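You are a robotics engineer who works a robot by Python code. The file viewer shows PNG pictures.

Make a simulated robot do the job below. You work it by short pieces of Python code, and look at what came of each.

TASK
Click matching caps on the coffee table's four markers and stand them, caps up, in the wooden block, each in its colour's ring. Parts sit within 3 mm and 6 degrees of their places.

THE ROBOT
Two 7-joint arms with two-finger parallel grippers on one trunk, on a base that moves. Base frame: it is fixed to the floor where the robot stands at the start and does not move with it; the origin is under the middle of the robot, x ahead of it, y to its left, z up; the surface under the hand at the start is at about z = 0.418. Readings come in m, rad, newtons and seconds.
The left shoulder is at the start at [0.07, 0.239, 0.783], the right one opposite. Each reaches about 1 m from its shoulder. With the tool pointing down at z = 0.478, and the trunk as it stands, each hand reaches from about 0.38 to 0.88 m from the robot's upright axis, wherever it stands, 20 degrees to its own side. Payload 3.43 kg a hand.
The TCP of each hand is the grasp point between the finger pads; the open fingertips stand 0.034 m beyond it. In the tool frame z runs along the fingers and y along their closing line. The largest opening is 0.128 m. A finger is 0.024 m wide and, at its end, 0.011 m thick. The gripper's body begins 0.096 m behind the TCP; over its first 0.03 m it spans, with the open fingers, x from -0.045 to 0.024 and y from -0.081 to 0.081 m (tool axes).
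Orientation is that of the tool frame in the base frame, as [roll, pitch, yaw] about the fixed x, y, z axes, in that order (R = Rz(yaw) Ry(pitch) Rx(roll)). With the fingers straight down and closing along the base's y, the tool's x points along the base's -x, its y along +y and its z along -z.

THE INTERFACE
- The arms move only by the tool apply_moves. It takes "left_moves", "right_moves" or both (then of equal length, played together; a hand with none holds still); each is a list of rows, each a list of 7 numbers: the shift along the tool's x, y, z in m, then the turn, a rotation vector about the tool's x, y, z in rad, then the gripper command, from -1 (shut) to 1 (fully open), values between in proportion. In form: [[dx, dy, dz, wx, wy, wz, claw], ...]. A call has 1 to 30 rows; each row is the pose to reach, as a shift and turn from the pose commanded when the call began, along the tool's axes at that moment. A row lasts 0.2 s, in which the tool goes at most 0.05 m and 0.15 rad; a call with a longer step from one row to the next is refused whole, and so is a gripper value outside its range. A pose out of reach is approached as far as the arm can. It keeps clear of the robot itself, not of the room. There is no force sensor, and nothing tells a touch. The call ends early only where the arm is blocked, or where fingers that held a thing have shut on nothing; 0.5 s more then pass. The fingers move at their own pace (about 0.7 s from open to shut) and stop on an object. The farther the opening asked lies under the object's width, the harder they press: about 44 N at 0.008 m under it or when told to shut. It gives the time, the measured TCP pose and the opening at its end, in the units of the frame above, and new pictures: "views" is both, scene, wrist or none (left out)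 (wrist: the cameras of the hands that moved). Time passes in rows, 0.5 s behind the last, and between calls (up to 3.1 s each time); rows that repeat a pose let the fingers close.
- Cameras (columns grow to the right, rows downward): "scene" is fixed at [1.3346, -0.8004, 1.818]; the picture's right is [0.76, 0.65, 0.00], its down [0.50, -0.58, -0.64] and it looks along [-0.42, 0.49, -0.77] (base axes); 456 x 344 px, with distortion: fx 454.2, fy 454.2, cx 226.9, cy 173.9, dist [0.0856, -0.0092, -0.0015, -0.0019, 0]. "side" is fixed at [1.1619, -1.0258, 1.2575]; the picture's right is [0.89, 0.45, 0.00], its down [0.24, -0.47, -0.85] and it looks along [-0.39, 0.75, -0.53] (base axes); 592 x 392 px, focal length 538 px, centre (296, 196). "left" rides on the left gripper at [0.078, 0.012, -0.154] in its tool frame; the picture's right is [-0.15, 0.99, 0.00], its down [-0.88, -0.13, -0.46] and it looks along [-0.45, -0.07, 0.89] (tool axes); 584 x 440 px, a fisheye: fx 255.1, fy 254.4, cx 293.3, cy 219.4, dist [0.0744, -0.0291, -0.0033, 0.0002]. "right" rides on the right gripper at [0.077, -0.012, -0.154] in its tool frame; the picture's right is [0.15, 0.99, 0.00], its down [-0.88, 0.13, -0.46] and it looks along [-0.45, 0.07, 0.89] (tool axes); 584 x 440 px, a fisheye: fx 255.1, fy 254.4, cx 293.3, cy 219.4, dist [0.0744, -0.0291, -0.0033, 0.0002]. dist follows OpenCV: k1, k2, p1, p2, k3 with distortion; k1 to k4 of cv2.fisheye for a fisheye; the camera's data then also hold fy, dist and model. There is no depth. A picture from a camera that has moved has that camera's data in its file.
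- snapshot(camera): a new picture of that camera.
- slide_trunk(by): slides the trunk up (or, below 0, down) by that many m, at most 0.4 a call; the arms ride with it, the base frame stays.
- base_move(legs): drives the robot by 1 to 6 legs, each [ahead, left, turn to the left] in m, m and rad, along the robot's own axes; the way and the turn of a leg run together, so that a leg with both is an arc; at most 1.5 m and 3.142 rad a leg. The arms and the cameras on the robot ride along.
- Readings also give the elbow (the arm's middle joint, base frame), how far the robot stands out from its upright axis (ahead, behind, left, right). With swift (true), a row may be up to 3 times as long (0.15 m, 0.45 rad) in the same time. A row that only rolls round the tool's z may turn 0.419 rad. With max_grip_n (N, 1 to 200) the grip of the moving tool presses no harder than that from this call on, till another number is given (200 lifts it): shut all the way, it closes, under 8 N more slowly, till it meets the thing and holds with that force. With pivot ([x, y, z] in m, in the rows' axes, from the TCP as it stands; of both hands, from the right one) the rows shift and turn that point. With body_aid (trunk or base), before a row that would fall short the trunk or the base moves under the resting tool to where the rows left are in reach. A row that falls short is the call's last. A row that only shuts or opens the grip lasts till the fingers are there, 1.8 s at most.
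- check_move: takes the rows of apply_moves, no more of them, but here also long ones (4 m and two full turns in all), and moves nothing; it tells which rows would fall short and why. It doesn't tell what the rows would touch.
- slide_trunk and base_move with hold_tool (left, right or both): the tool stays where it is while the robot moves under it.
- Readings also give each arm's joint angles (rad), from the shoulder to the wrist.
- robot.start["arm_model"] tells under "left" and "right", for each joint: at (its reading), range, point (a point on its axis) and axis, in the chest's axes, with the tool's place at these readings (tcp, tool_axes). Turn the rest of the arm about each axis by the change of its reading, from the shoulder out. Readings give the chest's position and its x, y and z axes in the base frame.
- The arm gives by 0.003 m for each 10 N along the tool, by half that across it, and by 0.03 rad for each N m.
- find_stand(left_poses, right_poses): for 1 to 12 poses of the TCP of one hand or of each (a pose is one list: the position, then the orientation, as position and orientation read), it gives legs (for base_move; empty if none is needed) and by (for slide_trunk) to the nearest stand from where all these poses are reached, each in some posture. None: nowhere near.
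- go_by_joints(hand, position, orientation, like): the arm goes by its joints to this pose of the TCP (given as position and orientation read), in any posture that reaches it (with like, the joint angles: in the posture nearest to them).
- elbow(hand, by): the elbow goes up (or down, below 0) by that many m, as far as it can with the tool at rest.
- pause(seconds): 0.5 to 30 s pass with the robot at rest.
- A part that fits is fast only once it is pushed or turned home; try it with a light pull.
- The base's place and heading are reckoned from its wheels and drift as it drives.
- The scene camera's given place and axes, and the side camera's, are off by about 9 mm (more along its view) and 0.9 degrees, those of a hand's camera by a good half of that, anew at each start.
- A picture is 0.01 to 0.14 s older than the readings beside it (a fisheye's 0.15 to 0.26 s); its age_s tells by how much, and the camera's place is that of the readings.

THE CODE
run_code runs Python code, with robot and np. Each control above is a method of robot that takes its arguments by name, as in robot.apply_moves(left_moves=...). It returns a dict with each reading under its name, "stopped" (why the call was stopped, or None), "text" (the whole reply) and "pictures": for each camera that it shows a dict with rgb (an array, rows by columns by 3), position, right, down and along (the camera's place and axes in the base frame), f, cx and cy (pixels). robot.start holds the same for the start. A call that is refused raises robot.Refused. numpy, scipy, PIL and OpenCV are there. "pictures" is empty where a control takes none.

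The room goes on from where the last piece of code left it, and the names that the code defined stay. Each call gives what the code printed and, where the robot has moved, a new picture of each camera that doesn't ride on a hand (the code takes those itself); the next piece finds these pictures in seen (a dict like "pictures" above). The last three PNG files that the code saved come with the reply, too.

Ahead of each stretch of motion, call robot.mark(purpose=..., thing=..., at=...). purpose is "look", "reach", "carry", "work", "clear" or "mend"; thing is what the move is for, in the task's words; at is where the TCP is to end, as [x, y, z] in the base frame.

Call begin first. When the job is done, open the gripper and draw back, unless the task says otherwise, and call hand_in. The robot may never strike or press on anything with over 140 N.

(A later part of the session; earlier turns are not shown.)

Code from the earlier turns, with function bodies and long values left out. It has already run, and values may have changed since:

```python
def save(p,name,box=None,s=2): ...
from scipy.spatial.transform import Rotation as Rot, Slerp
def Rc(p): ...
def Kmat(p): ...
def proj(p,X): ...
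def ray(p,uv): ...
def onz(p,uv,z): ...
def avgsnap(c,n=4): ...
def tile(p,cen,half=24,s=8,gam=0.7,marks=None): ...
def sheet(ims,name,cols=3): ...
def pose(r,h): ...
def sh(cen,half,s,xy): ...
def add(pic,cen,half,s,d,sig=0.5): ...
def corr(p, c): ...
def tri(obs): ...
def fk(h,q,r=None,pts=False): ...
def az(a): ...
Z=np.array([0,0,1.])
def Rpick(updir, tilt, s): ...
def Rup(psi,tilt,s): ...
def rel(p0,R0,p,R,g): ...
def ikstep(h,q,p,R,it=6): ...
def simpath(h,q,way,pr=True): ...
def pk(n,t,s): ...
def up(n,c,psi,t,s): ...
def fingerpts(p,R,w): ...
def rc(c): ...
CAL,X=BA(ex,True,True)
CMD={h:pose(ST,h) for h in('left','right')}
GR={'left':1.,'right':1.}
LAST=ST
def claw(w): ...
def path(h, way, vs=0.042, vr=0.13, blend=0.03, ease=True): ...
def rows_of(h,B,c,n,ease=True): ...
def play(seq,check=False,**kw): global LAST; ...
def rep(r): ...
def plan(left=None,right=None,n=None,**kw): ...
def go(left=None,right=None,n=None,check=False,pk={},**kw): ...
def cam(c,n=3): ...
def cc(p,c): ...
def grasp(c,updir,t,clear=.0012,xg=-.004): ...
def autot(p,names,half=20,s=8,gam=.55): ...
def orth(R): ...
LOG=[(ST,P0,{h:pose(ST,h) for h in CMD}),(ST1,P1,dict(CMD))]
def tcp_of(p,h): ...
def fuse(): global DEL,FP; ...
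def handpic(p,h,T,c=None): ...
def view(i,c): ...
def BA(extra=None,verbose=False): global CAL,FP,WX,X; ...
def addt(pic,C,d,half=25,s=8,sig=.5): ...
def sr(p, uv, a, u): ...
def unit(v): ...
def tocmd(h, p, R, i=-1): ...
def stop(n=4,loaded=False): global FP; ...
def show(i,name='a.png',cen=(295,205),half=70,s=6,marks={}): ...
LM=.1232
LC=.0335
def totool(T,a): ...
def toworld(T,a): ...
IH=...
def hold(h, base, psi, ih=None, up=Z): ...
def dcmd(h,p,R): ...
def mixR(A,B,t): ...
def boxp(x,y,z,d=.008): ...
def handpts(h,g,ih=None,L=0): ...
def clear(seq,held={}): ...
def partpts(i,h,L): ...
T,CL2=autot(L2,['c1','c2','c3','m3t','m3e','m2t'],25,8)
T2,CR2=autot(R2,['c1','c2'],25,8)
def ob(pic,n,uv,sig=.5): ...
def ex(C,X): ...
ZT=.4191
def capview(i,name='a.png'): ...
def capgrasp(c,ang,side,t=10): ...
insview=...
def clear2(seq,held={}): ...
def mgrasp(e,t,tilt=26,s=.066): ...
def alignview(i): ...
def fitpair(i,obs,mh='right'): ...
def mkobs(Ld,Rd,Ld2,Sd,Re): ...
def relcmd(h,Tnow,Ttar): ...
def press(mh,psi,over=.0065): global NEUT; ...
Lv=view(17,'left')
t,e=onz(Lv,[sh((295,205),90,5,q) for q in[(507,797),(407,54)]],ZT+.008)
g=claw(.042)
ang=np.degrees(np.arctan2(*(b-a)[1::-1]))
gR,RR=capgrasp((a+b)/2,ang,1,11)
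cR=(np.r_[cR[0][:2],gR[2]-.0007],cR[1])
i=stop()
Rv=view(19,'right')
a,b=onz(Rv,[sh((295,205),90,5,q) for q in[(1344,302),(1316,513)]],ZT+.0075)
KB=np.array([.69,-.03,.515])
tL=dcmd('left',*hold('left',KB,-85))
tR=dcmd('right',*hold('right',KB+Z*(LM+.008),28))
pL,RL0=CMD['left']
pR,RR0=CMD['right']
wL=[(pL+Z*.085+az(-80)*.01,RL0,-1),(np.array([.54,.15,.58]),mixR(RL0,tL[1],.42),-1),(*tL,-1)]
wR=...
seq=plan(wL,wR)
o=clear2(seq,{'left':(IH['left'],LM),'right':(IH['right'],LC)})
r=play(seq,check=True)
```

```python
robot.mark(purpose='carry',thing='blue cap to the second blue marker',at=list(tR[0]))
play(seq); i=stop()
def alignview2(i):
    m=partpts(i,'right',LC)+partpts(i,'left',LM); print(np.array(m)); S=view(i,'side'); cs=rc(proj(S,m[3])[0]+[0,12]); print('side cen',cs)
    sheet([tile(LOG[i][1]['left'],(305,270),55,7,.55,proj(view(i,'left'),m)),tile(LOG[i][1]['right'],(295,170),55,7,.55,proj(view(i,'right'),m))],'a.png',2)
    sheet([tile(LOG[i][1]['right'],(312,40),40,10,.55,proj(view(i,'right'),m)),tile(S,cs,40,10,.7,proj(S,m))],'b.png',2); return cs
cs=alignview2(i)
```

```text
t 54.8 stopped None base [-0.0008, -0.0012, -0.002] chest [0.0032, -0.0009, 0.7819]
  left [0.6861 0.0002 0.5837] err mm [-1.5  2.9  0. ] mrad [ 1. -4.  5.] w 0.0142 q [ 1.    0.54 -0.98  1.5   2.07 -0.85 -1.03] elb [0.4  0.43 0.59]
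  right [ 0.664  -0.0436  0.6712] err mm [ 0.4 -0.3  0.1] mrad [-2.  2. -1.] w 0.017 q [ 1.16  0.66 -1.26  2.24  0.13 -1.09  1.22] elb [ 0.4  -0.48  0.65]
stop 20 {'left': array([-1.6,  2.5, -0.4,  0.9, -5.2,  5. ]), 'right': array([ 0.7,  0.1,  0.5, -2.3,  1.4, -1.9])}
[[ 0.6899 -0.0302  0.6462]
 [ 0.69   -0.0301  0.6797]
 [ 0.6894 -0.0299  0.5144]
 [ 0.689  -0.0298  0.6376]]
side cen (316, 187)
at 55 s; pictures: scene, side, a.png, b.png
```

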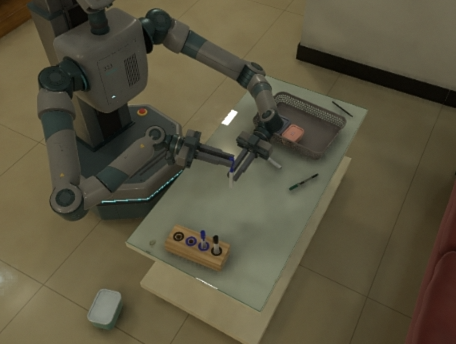

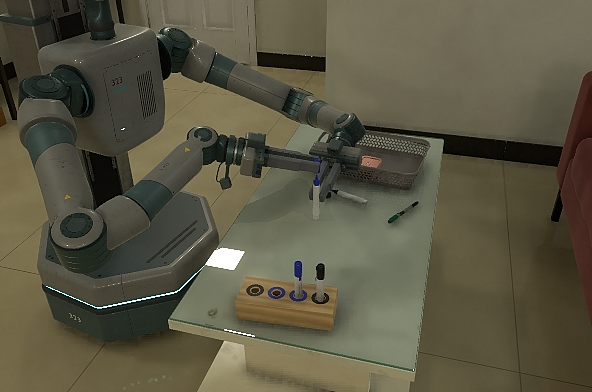

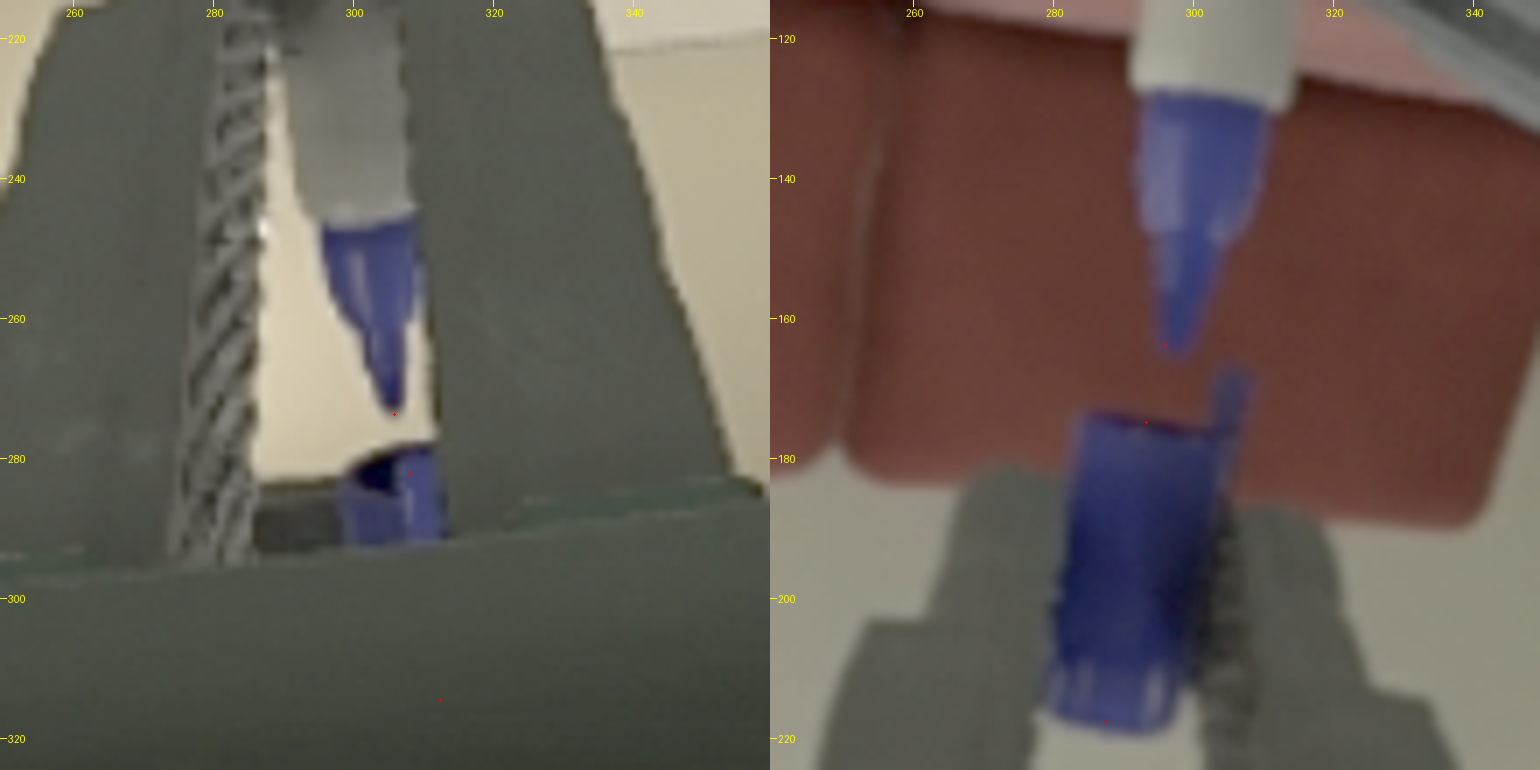

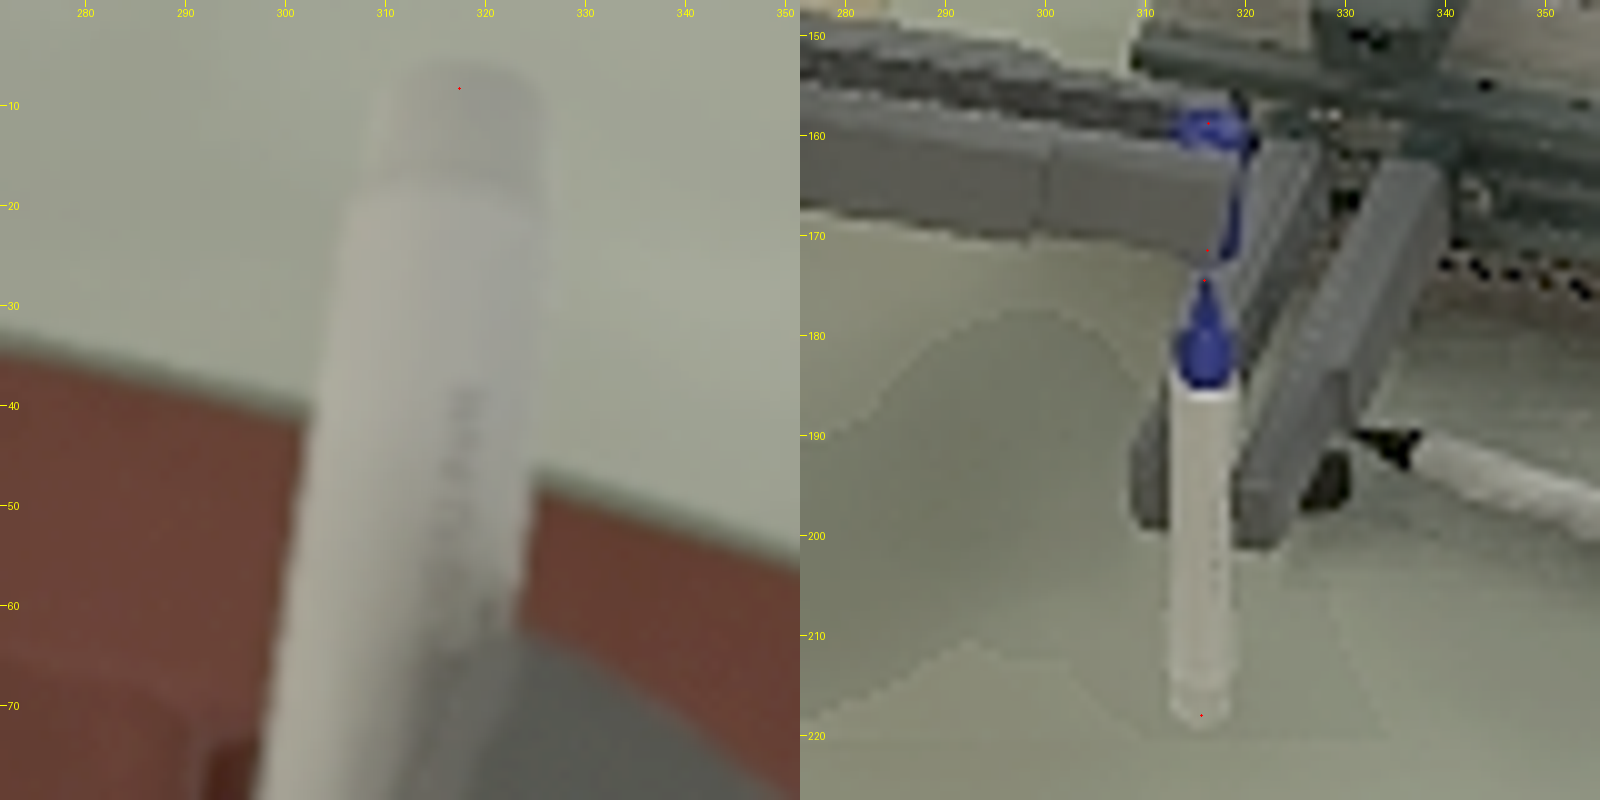

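```python
def mkobs2(Ld,Rd,Rd2,Sd,Le):
    o=[('L',k,np.array(sh((305,270),55,7,v)),.45) for k,v in Ld.items()]+[('R',k,np.array(sh((295,170),55,7,v)),.35) for k,v in Rd.items()]
    o+=[('R',k,np.array(sh((312,40),40,10,v)),.6) for k,v in Rd2.items()]+[('S',k,np.array(sh(cs,40,10,v)),.4) for k,v in Sd.items()]
    return o+[('L','e',np.array(sh((295,205),90,5,Le)),.6)]
T,ih,W=fitpair(20,mkobs2({'t':(393,413),'s':(370,222),'o':(403,468)},{'t':(1176,359),'s':(1205,98),'o':(1146,423),'c':(1106,720)},{'e':(464,100),'n':(449,207)},{'t':(1205,278),'e':(1200,712),'c':(1208,128)},(407,54)),mh='left')
assert np.linalg.norm((W['o']-W['t'])[:2])<.004
seq=press('left',-85)
robot.mark(purpose='work',thing='blue cap onto the second blue marker',at=list(NEUT))
play(seq); i=stop(loaded=True)
def capview2(i,name='a.png'):
    S=view(i,'side')
    sheet([tile(LOG[i][1]['right'],(294,180),45,7,.55),tile(LOG[i][1]['left'],(302,255),45,7,.55),tile(S,cs,30,10,.7)],name,3)
capview2(i)
```

```text
L t [0.2 0.8]; L s [-0.4 -0.9]; L o [0.2 0.2]; R t [-0.2 -1.1]; R s [0.2 0.9]; R o [ 0. -0.]; R c [ 0.  -0.1]; R e [ 0.  -0.8]; R n [-0.3  1.6]; S t [ 0.  -0.1]; S e [0.1 0.1]; S c [-0.2 -0.1]; L e [-0.1  0.3]; 
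cost 8.245797020837797 {'left': (array([0.059 , 0.0001, 0.0464]), array([-0.9644, -0.0047, -0.2644])), 'right': (array([ 0.0196, -0.0012,  0.0319]), array([-0.9815,  0.0273, -0.1893]))}
axes [-0.0037  0.0065  1.    ] [0.007  0.0034 1.    ] o-t [ 0.4952 -1.9641  7.8873]
t 57.1 stopped None base [-0.0008, -0.0012, -0.002] chest [0.0032, -0.0009, 0.7819]
  left [ 0.687  -0.0009  0.5826] err mm [-0.9  3.5 -1.3] mrad [10. -3. -1.] w 0.0142 q [ 1.02  0.53 -0.99  1.48  2.07 -0.87 -1.02] elb [0.41 0.43 0.6 ]
  right [ 0.6648 -0.0456  0.6349] err mm [ 1.2 -2.3  4.9] mrad [ -3. -10.  -7.] w 0.017 q [ 1.07  0.66 -1.26  2.22  0.02 -1.05  1.23] elb [ 0.39 -0.48  0.62]
stop 21 {'left': array([-0. ,  3.6, -0.9,  9.7, -2.4, -1.8]), 'right': array([  0.9,  -1.2,   5. ,  -2.8, -10.9,  -6.2])}
at 57 s; pictures: scene, side, a.png
```

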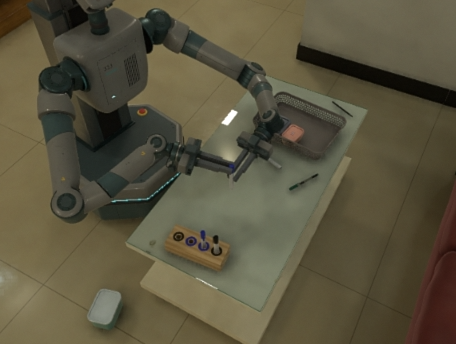

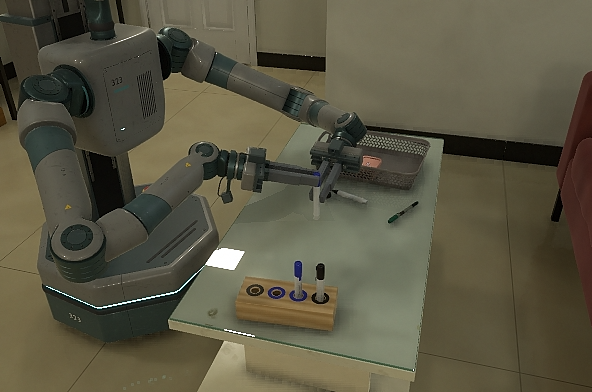

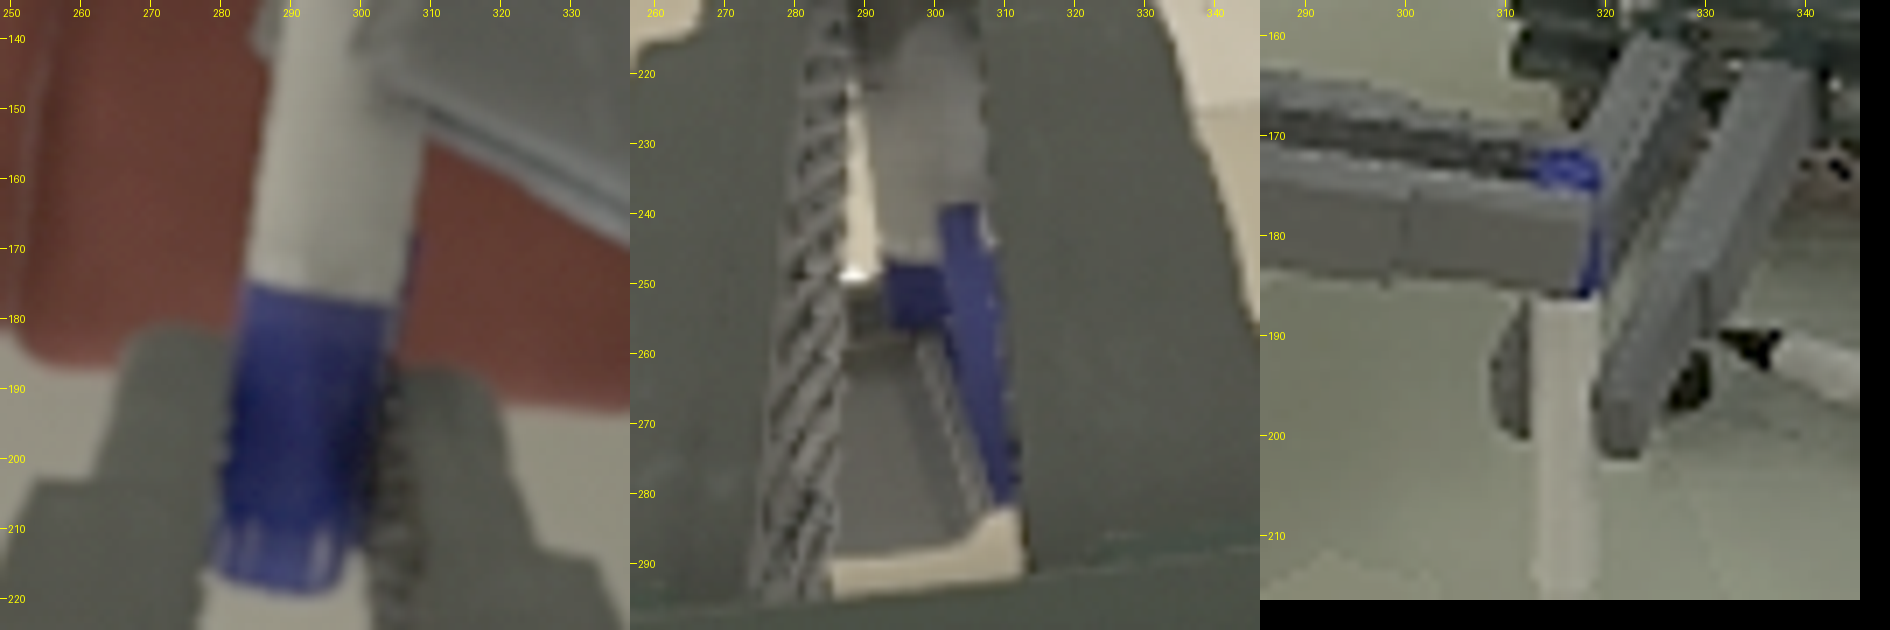

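```python
p,R=CMD['right']
robot.mark(purpose='work',thing='light pull on the blue cap',at=list(NEUT+Z*.003))
play({'right':[(NEUT+Z*d,R,-1.) for d in[-.001,.0032]]})
i=stop(loaded=True); capview2(i)
m=partpts(i,'left',LM); S=view(i,'side')
sheet([tile(LOG[i][1]['right'],(308,80),40,10,.55,proj(view(i,'right'),m)),tile(S,cs,40,10,.7,proj(S,m))],'b.png',2)
print(m, [totool(FP[i]['right'],x) for x in m], IH['right'][0]-IH['right'][1]*.0965)
```

```text
t 57.8 stopped None base [-0.0008, -0.0012, -0.002] chest [0.004, 0.0, 0.7839]
  left [ 0.6877 -0.0017  0.5862] err mm [-0.2  2.7  2.3] mrad [ 1. -2. -5.] w 0.0142 q [ 1.02  0.53 -0.98  1.48  2.07 -0.87 -1.03] elb [0.41 0.43 0.6 ]
  right [ 0.6655 -0.043   0.639 ] err mm [ 1.9  0.3 -0.7] mrad [-9. -2. -6.] w 0.017 q [ 1.09  0.66 -1.28  2.22  0.04 -1.06  1.23] elb [ 0.39 -0.48  0.63]
stop 22 {'left': array([ 0.7,  2.9,  2.8,  1.6, -2.7, -3.4]), 'right': array([ 1.5, -0.2, -0.1, -9.1, -2.8, -6.5])}
[array([ 0.6907, -0.0305,  0.5175]), array([ 0.6909, -0.0305,  0.6407])] [array([ 0.1141, -0.0025,  0.0523]), array([-0.0067, -0.0003,  0.0282])] [ 0.1143 -0.0038  0.0501]
at 58 s; pictures: scene, side, a.png, b.png
```

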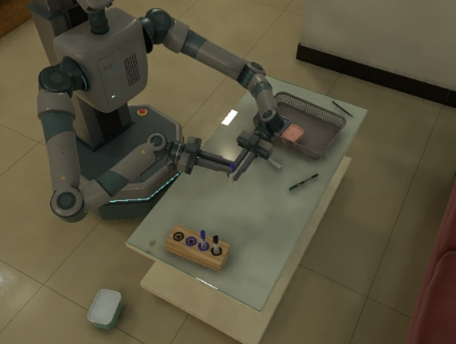

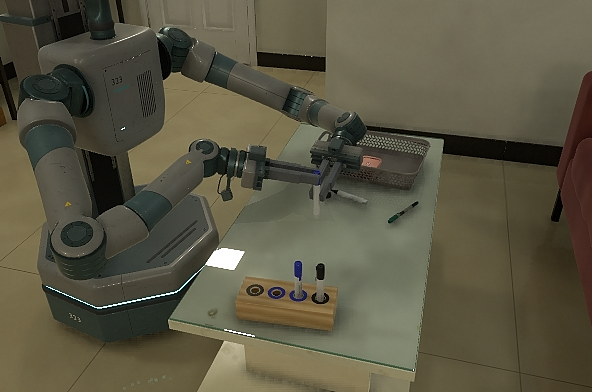

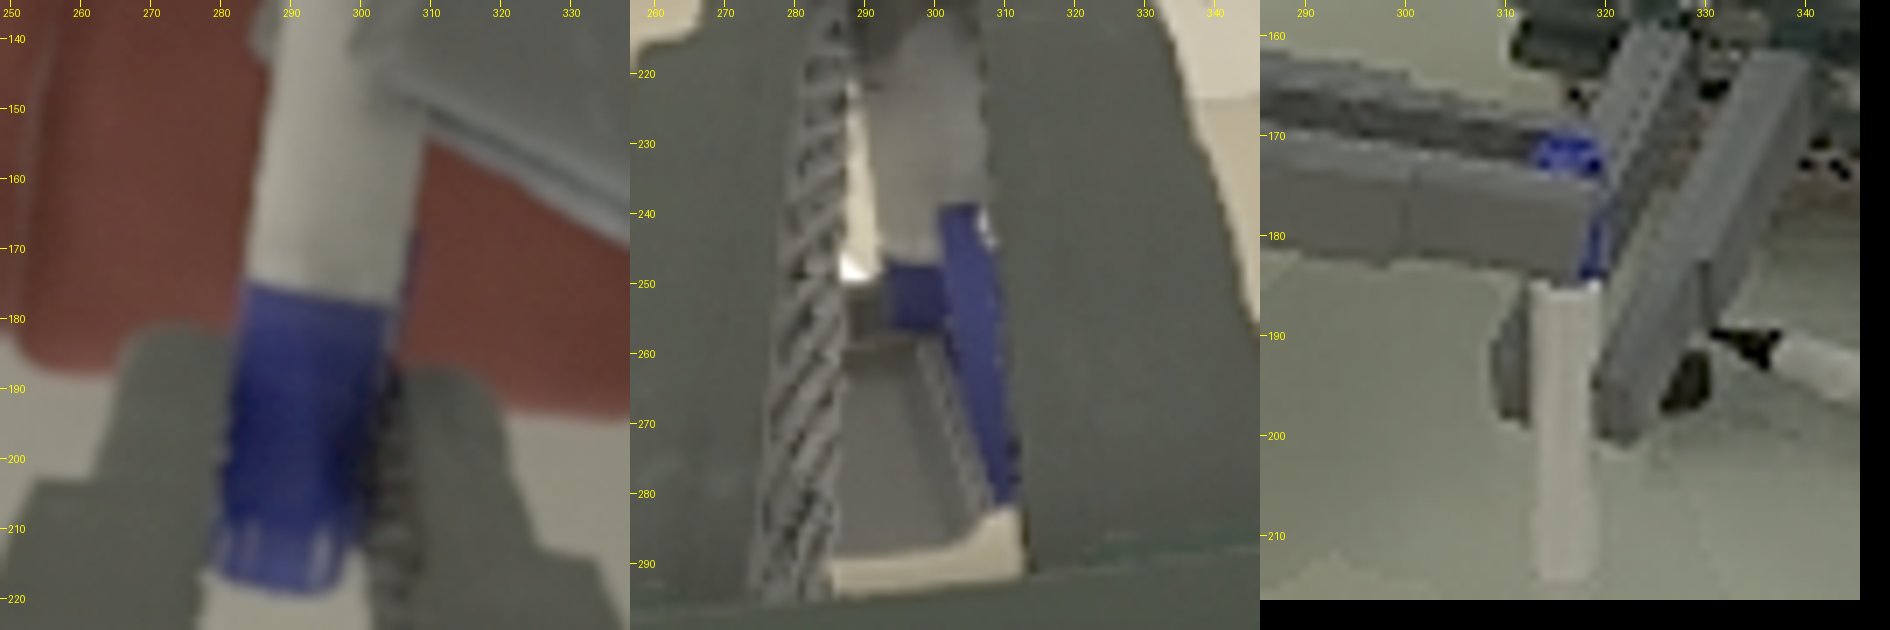

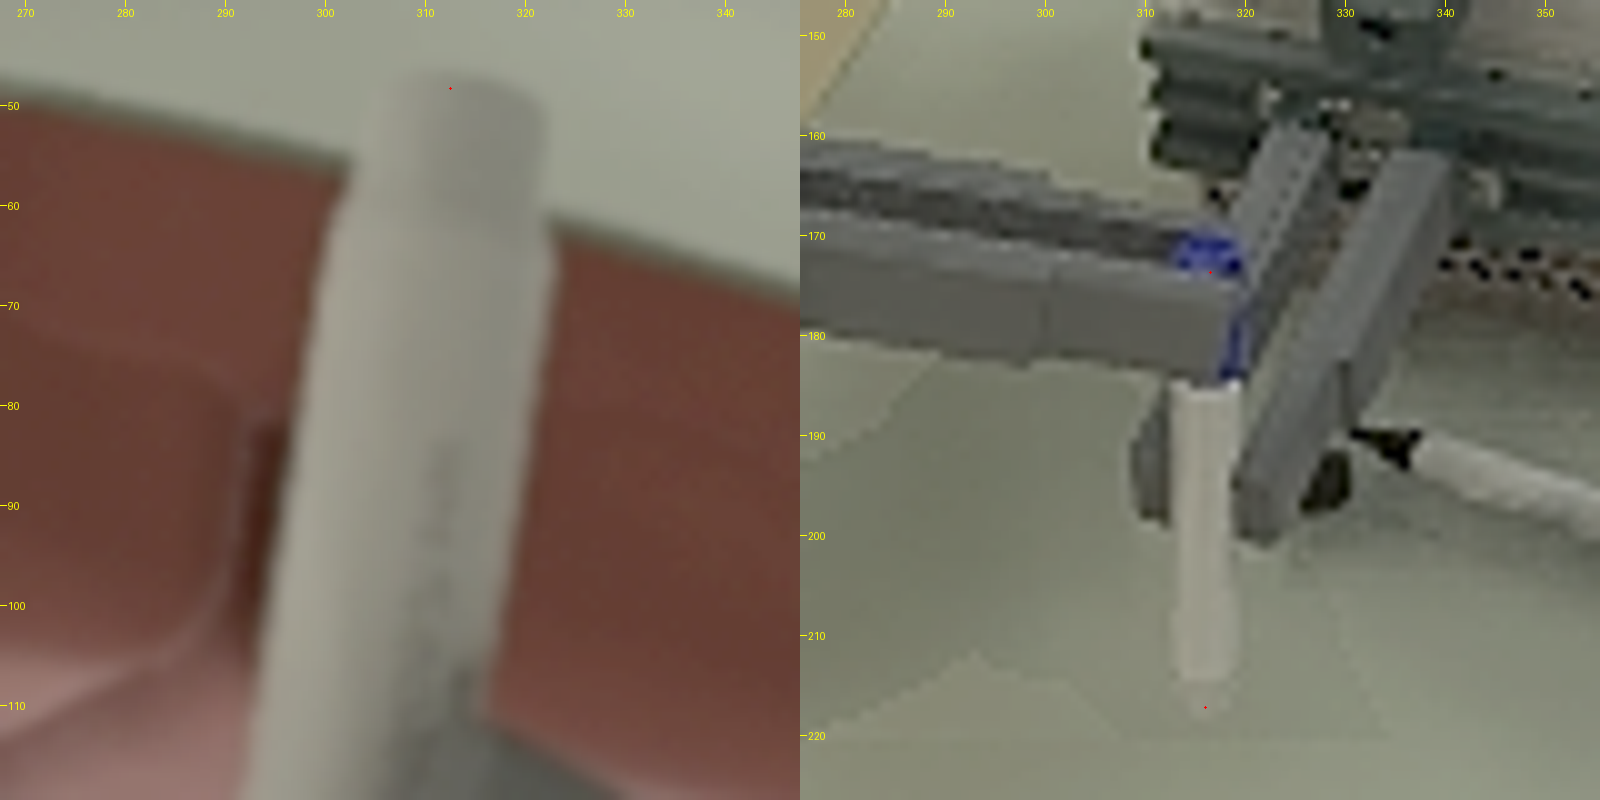

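```python
e_=np.array([.1138,-.0026,.0512]); IH['right']=(e_,unit(np.array([.0196,-.0010,.0322])-e_))
tR=dcmd('right',*hold('right',X['h2']+Z*.007,20))
IHM=(np.array([.0548,0,.0592]),unit([-.8995,0,-.4368])); IHC=(np.array([.0196,0,.031]),unit([-.985,0,-.17])); IHML=IH['left']
Kb=np.array([.76,.08,.505])
print('A: right marker, left cap')
gR,RR=mgrasp(X['m3e'],X['m3t']); gL,RL=capgrasp(X['c3'],35,-1)
wr=[('h2',*tR),('mid',np.array([.66,-.02,.58]),mixR(tR[1],RR,.5)),('pre',gR+Z*.05,RR),('m3',gR,RR),('up',gR+Z*.06,RR),('K',*hold('right',Kb,45,IHM)),('h1',*hold('right',X['h1']+Z*.007,20,IHM)),('h1',*hold('right',X['h1']-Z*.04,20,IHM))]
wl=[('pre',gL+Z*.05,RL),('c3',gL,RL),('wait',*hold('left',[.79,.29,.66],-55,IHC)),('K',*hold('left',Kb+Z*.13,-72,IHC))]
simpath('right',LAST['right_joint angles'],wr); simpath('left',LAST['left_joint angles'],wl)
play({'right':[(p,R,0) for n,p,R in wr]},check=True); play({'left':[(p,R,0) for n,p,R in wl]},check=True)
print('B: left marker, right cap')
gL,RL=mgrasp(X['m3e'],X['m3t'],15,.064); gR,RR=capgrasp(X['c3'],35,-1,3)
wr=[('h2',*tR),('pre',gR+Z*.05,RR),('c3',gR,RR),('K',*hold('right',Kb+Z*.13,45,IHC))]
wl=[('pre',gL+Z*.05,RL),('m3',gL,RL),('wait',*hold('left',[.79,.27,.53],-55,IHML))]
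simpath('right',LAST['right_joint angles'],wr); simpath('left',LAST['left_joint angles'],wl)
```

```text
A: right marker, left cap
h2     [ 0.88  1.12 -1.13  2.14 -0.02 -0.63  1.33] err 0.000 rot   8 minj6 0.63 elb [ 0.24 -0.61  0.66] wr [ 0.46 -0.35  0.64]
mid    [ 1.58  0.62 -1.71  2.    0.87 -0.83 -0.16] err 0.000 rot  82 minj6 0.61 elb [ 0.44 -0.46  0.78] wr [ 0.53 -0.14  0.74]
pre    [ 1.56 -0.33 -1.76  1.07  1.19 -1.41 -1.52] err 0.000 rot  82 minj6 0.87 elb [ 0.46 -0.07  0.77] wr [0.55 0.25 0.72]
m3     [ 1.45 -0.34 -1.76  1.03  1.09 -1.39 -1.53] err 0.000 rot   0 minj6 1.39 elb [ 0.46 -0.07  0.73] wr [0.55 0.25 0.67]
up     [ 1.52 -0.32 -1.67  1.08  1.12 -1.47 -1.55] err 0.000 rot   0 minj6 1.43 elb [ 0.47 -0.07  0.76] wr [0.55 0.25 0.73]
K      [ 0.98  0.35 -0.98  1.73  0.67 -0.9   0.38] err 0.000 rot 143 minj6 0.90 elb [ 0.42 -0.36  0.57] wr [ 0.59 -0.09  0.68]
h1     [ 0.52  1.06 -0.66  2.22  0.49 -0.84  0.76] err 0.000 rot  25 minj6 0.84 elb [ 0.2 -0.6  0.6] wr [ 0.43 -0.36  0.65]
h1     [ 0.43  1.03 -0.67  2.17  0.39 -0.76  0.76] err 0.000 rot   0 minj6 0.76 elb [ 0.19 -0.6   0.58] wr [ 0.43 -0.36  0.61]
pre    [ 1.45  0.69 -1.5   1.62  1.65 -1.57  1.54] err 0.000 rot 137 minj6 0.72 elb [0.42 0.49 0.74] wr [0.65 0.24 0.74]
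c3     [ 1.4   0.68 -1.56  1.6   1.61 -1.49  1.52] err 0.000 rot   0 minj6 1.49 elb [0.42 0.48 0.72] wr [0.65 0.24 0.69]
wait   [ 0.97  0.9  -0.69  1.39  2.16 -0.82 -0.99] err 0.000 rot 120 minj6 0.58 elb [0.32 0.56 0.64] wr [0.64 0.5  0.72]
K      [ 0.94  0.56 -0.63  1.44  1.93 -0.95 -0.91] err 0.000 rot  17 minj6 0.84 elb [0.39 0.45 0.58] wr [0.68 0.33 0.7 ]
8 right hand would fall short: row 3, 4, 5, 6 (row 3: the arm would meet the other arm; short by 0.112 m and 0.593 rad; another posture of the arm reaches the last pose; with body_aid the robot looks for a place from which the rows are in reach)
4 every row is in reach
B: left marker, right cap
h2     [ 0.88  1.12 -1.13  2.14 -0.02 -0.63  1.33] err 0.000 rot   8 minj6 0.63 elb [ 0.24 -0.61  0.66] wr [ 0.46 -0.35  0.64]
pre    [ 1.49 -0.3  -1.57  0.91  1.52 -1.59  0.59] err 0.000 rot  83 minj6 0.77 elb [ 0.47 -0.08  0.75] wr [0.62 0.22 0.74]
c3     [ 1.43 -0.31 -1.61  0.87  1.49 -1.53  0.57] err 0.000 rot   0 minj6 1.53 elb [ 0.46 -0.08  0.72] wr [0.62 0.22 0.69]
K      [ 1.19  0.48 -1.27  1.8   0.35 -0.58  0.91] err 0.000 rot  84 minj6 0.58 elb [ 0.44 -0.41  0.65] wr [ 0.58 -0.1   0.7 ]
pre    [ 1.44  0.77 -1.52  1.79  1.27 -1.39 -2.25] err 0.000 rot 127 minj6 0.99 elb [0.4  0.51 0.74] wr [0.6  0.25 0.73]
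m3     [ 1.39  0.76 -1.57  1.76  1.21 -1.3  -2.24] err 0.000 rot   0 minj6 1.30 elb [0.4  0.51 0.72] wr [0.6  0.25 0.68]
wait   [ 0.84  0.82 -0.61  1.39  1.97 -0.86 -0.96] err 0.000 rot 147 minj6 0.86 elb [0.32 0.54 0.6 ] wr [0.64 0.48 0.66]
at 58 s; pictures: scene, side
```

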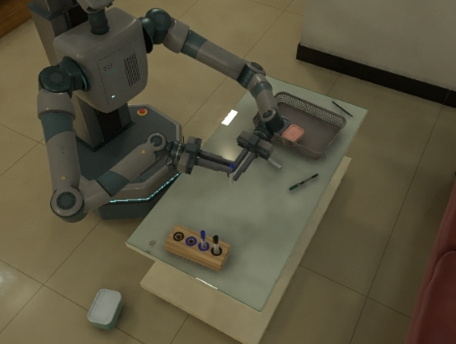

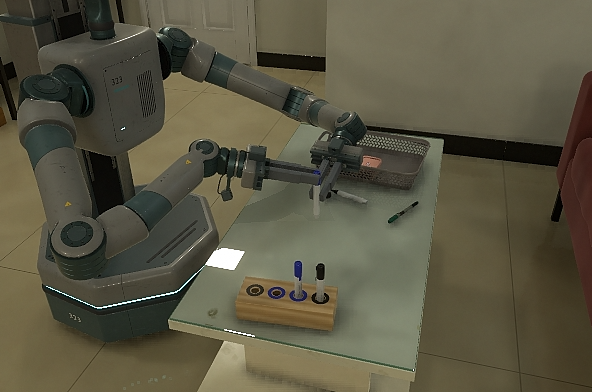

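```python
gL,RL=mgrasp(X['m3e'],X['m3t'],15,.064); gR,RR=capgrasp(X['c3'],35,-1,4)
IHC4=(np.array([.0196,0,.030]),unit([-.9976,0,-.07]))
wait=hold('left',[.79,.27,.53],-55,IHML)
a=[tR,hold('right',X['h2']-Z*.04,20),(np.array([.62,-.1,.57]),mixR(tR[1],RR,.4)),(gR+Z*.05,RR),(gR,RR),hold('right',Kb+Z*.13,40,IHC4),hold('right',X['h1']+Z*.007,20,IHC4),hold('right',X['h1']-Z*.04,20,IHC4)]
b=[(gL+Z*.05,RL),(gL,RL),wait,wait,wait]+[hold('left',Kb,-75,IHML)]*3
play({'right':[(*x,0) for x in a],'left':[(*x,0) for x in b]},check=True)
tL=dcmd('left',gL+Z*.04,RL)
pL,RL0=CMD['left']; pR,RR0=CMD['right']; g=claw(.042); GR['left']=g
wL=[(pL-RL0[:,2]*.045,RL0,g),((pL+tL[0])/2+Z*.04,mixR(RL0,tL[1],.5),g),(tL[0]+Z*.03,tL[1],g),(*tL,g)]
wR=[(tR[0]+Z*.016-az(20)*.006,tR[1],-1),(*tR,-1)]
seq=plan(wL,wR,vr=.145); o=clear2(seq,{'right':(IH['right'],.131)}); r=play(seq,check=True)
```

```text
8 every row is in reach
hands    26  54  73  93 114 136 159 183 208 238 270 295 310 329 351 376 393 392
Lz      110 124 134 139 133 128 123 119 115 109 102  96  91  86  80  74  56  40
Rz       98  96  95  93  91  90  88  86  85  83  81  80  78  76  74  70  61  56
block   161 152 144 136 130 119 105  91  78  64  51  40  31  27  25  21  12   7
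basket   71  79  87  95 104 116 126 138 150 155 151 142 126 111  94  77  55  49
stand   180 173 167 163 153 141 130 119 106  94  83  73  65  59  54  52  51  49
left qmin [ 0.99  0.53 -1.53  1.34  1.26 -1.55 -2.25] qmax [ 1.45  0.77 -0.87  1.79  2.06 -0.91 -1.03]
right qmin [ 0.82  0.68 -1.27  2.14  0.02 -1.04  1.21] qmax [ 1.08  1.11 -1.05  2.23  0.07 -0.63  1.26]
18 every row is in reach
at 58 s; pictures: scene, side
```

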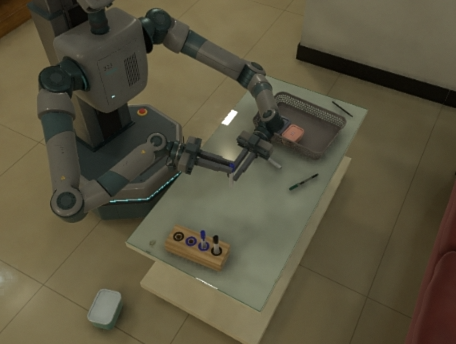

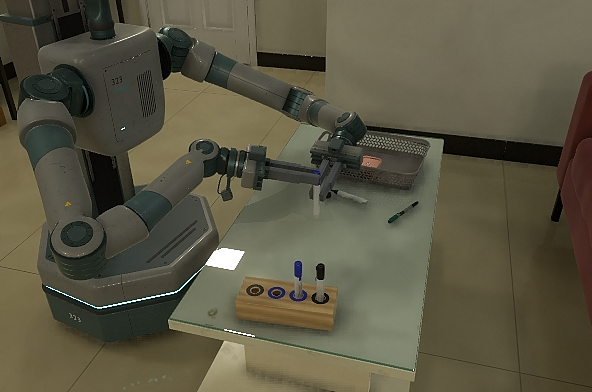

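```python
seq={'left':[(pL,RL0,g)]+seq['left'],'right':[(pR,RR0,-1.)]+seq['right']}
robot.mark(purpose='carry',thing='second blue marker to its blue ring',at=list(tR[0]))
play(seq); i=stop(); insview(i,'h2')
Lv=view(i,'left'); Rv=view(i,'right'); S=view(i,'side'); m=partpts(i,'right',.13); ax=[X['h2']+Z*z for z in np.linspace(0,.14,15)]
sheet([tile(Lv,(295,205),80,6,.6,proj(Lv,[X['m3e'],X['m3t']]))],'b.png',1)
sheet([tile(Rv,(300,125),100,4,.6,proj(Rv,ax)),tile(S,proj(S,X['h2']+Z*.07)[0],40,10,.7,proj(S,ax))],'c.png',2)
```

```text
t 62.5 stopped None base [-0.0008, -0.0012, -0.002] chest [0.004, -0.0004, 0.7816]
  left [0.6635 0.236  0.4953] err mm [0.6 1.3 0.2] mrad [3. 0. 1.] w 0.0424 q [ 1.32  0.76 -1.36  1.79  1.2  -1.47 -2.28] elb [0.39 0.51 0.71]
  right [ 0.6798 -0.276   0.5958] err mm [-0.9 -0.3 -0.9] mrad [ 1.  4. -6.] w 0.017 q [ 0.92  1.13 -1.18  2.15 -0.03 -0.64  1.36] elb [ 0.25 -0.62  0.67]
stop 23 {'left': array([ 0.7,  2.2,  1.1,  2.1, -0.2,  0.2]), 'right': array([ 0.4, -0.3, -0.1,  1. ,  3.9, -4.8])}
tail-hole [-0.5285 -0.334   6.6118] axis [ 0.0024 -0.0008  1.    ]
(314, 41) (276, 293)
at 63 s; pictures: scene, side, a.png, b.png, c.png
```

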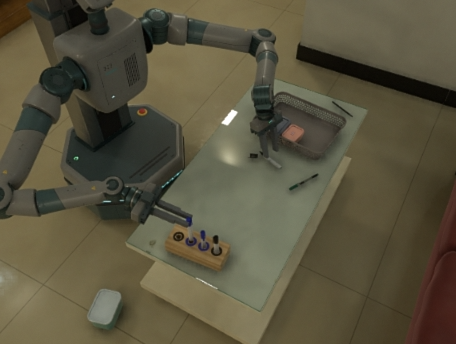

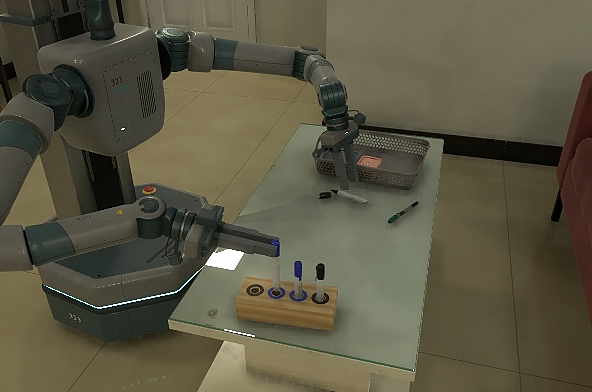

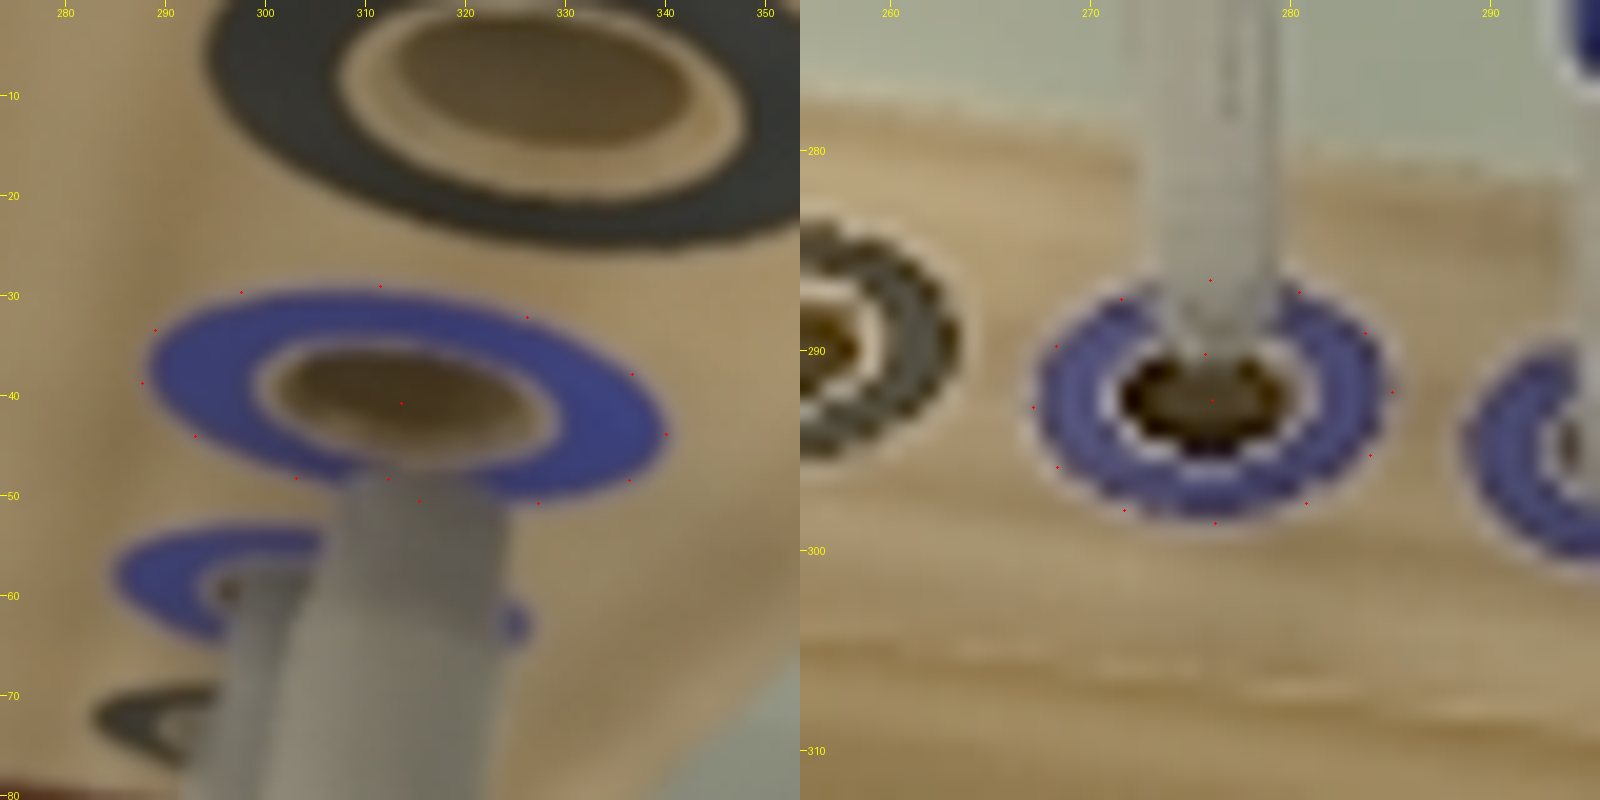

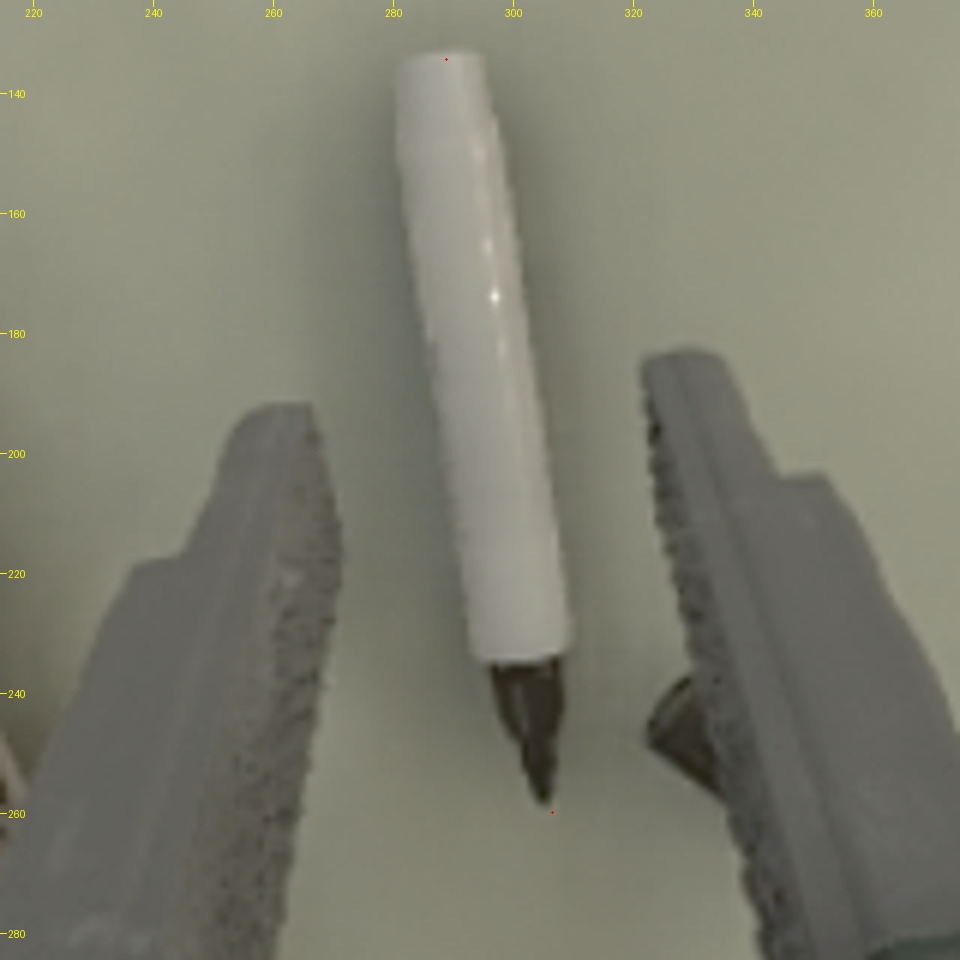

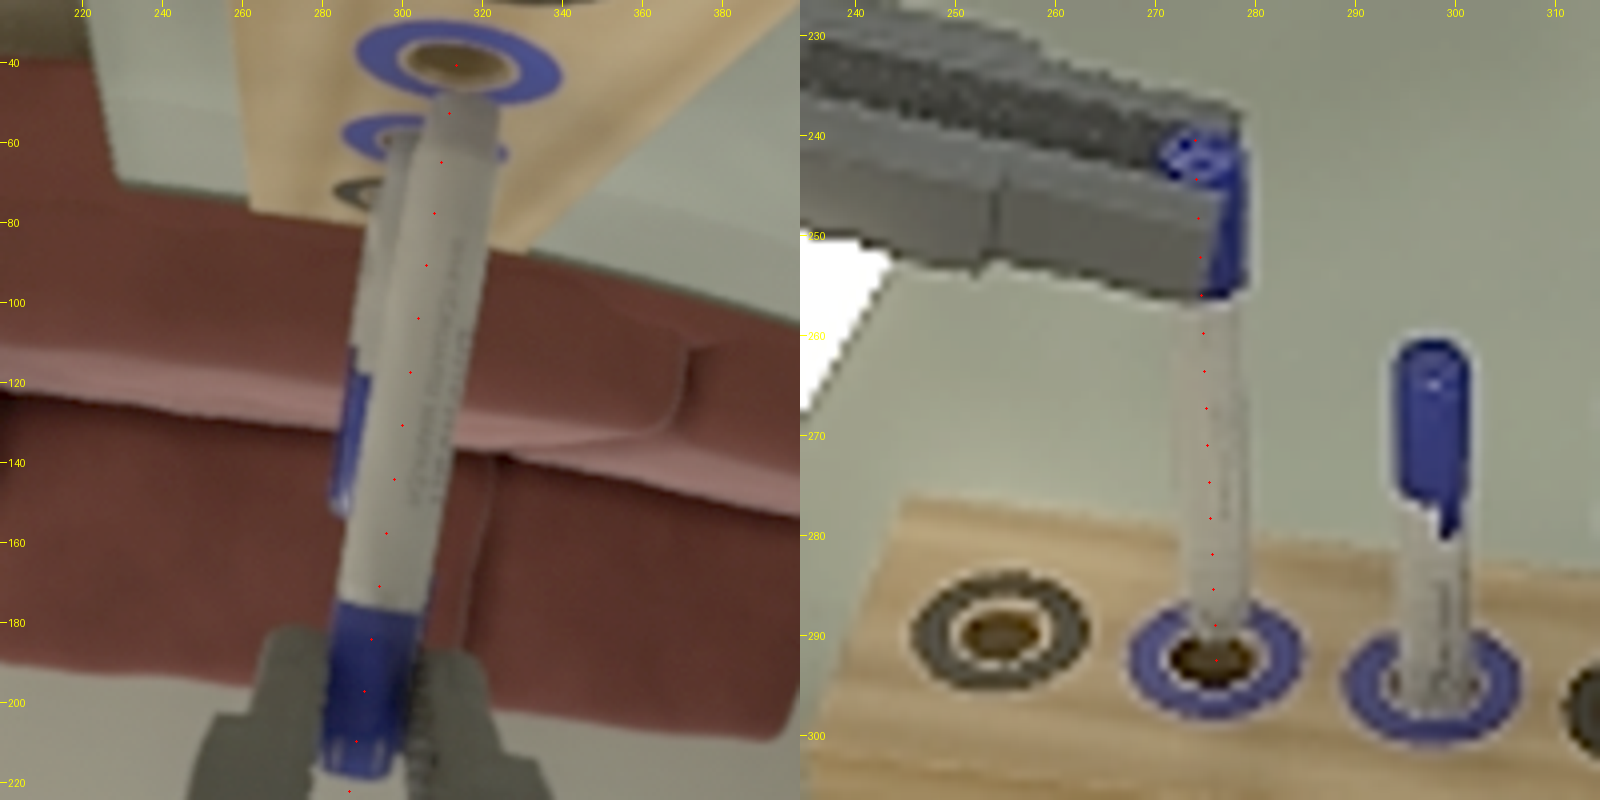

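```python
def insert_rows(i,dy_tail_tool,off_fwd,off_lat,gap):
    e_,u_=IH['right']; top=e_+u_*.0965; e_=e_+np.array([0,dy_tail_tool,0]); IH['right']=(e_,unit(top-e_))
    Tn=FP[i]['right']; e=toworld(Tn,e_); tar=relcmd('right',Tn,hold('right',e-az(20)*off_fwd-az(110)*off_lat,20))
    print('shift',(tar[0]-CMD['right'][0])*1e3,'rot',Rot.from_matrix(tar[1]@CMD['right'][1].T).as_rotvec())
    D=gap+.040+.0025
    return [(tar[0]-Z*d,tar[1],-1.) for d in[.002,.008,.016,.025,.034,.041,D-.003,D]]
t,e=onz(Lv,[sh((295,205),80,6,q) for q in[(545,804),(440,57)]],ZT+.0085); print(t,e,np.linalg.norm(t-e))
gL,RL=mgrasp(e,t,tilt=15,s=.064); cL=tocmd('left',gL,RL); cL=(np.r_[cL[0][:2],gL[2]-.0006],cL[1]); print(gL,cL[0])
seq=plan([(cL[0]+Z*.012,cL[1],claw(.038)),(*cL,claw(.036))],None,n=6,blend=.01)
seq['left']+=[(*cL,claw(.026)),(*cL,-1.)]
seq['right']=insert_rows(23,.0022,.0007,.0025,.0075)
robot.mark(purpose='carry',thing='second blue marker into the block',at=list(seq['right'][-1][0]))
play(seq); i=stop(loaded=True); show(i,'a.png',half=90,s=5)
S=view(i,'side'); c=proj(S,X['h3']+Z*.04)[0]
sheet([tile(S,c,35,12,.7,proj(S,[X[h]+Z*z for h in('h2','h3','h4') for z in(0,.089)])),tile(view(i,'right'),(300,150),70,6,.6)],'b.png',2)
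print((toworld(FP[i]['right'],IH['right'][0])-X['h2'])*1e3)
```

```text
[0.6093 0.2456 0.4276] [0.7301 0.2283 0.4276] 0.12200444870945482
[0.6634 0.2379 0.4556] [0.663  0.2356 0.455 ]
shift [-0.9572 -0.1031 -0.0476] rot [-0.0222 -0.0102  0.0085]
t 64.7 stopped None base [-0.0008, -0.0012, -0.002] chest [0.0019, -0.0007, 0.7833]
  left [0.6635 0.2375 0.4572] err mm [0.5 1.9 2.2] mrad [ 4. -4. -1.] w 0.0143 q [ 1.27  0.76 -1.4   1.77  1.15 -1.41 -2.28] elb [0.39 0.51 0.69]
  right [ 0.6801 -0.2757  0.5494] err mm [0.4 0.1 2.7] mrad [ 4. -9. -2.] w 0.017 q [ 0.77  1.09 -1.13  2.09 -0.22 -0.58  1.42] elb [ 0.24 -0.61  0.63]
stop 24 {'left': array([ 0.3,  2.2,  1.8,  2.8, -4. , -1.4]), 'right': array([ 0.5,  0.5,  2.9,  4.4, -8.5, -2.4])}
[  0.219    0.2248 -40.2114]
at 65 s; pictures: scene, side, a.png, b.png
```

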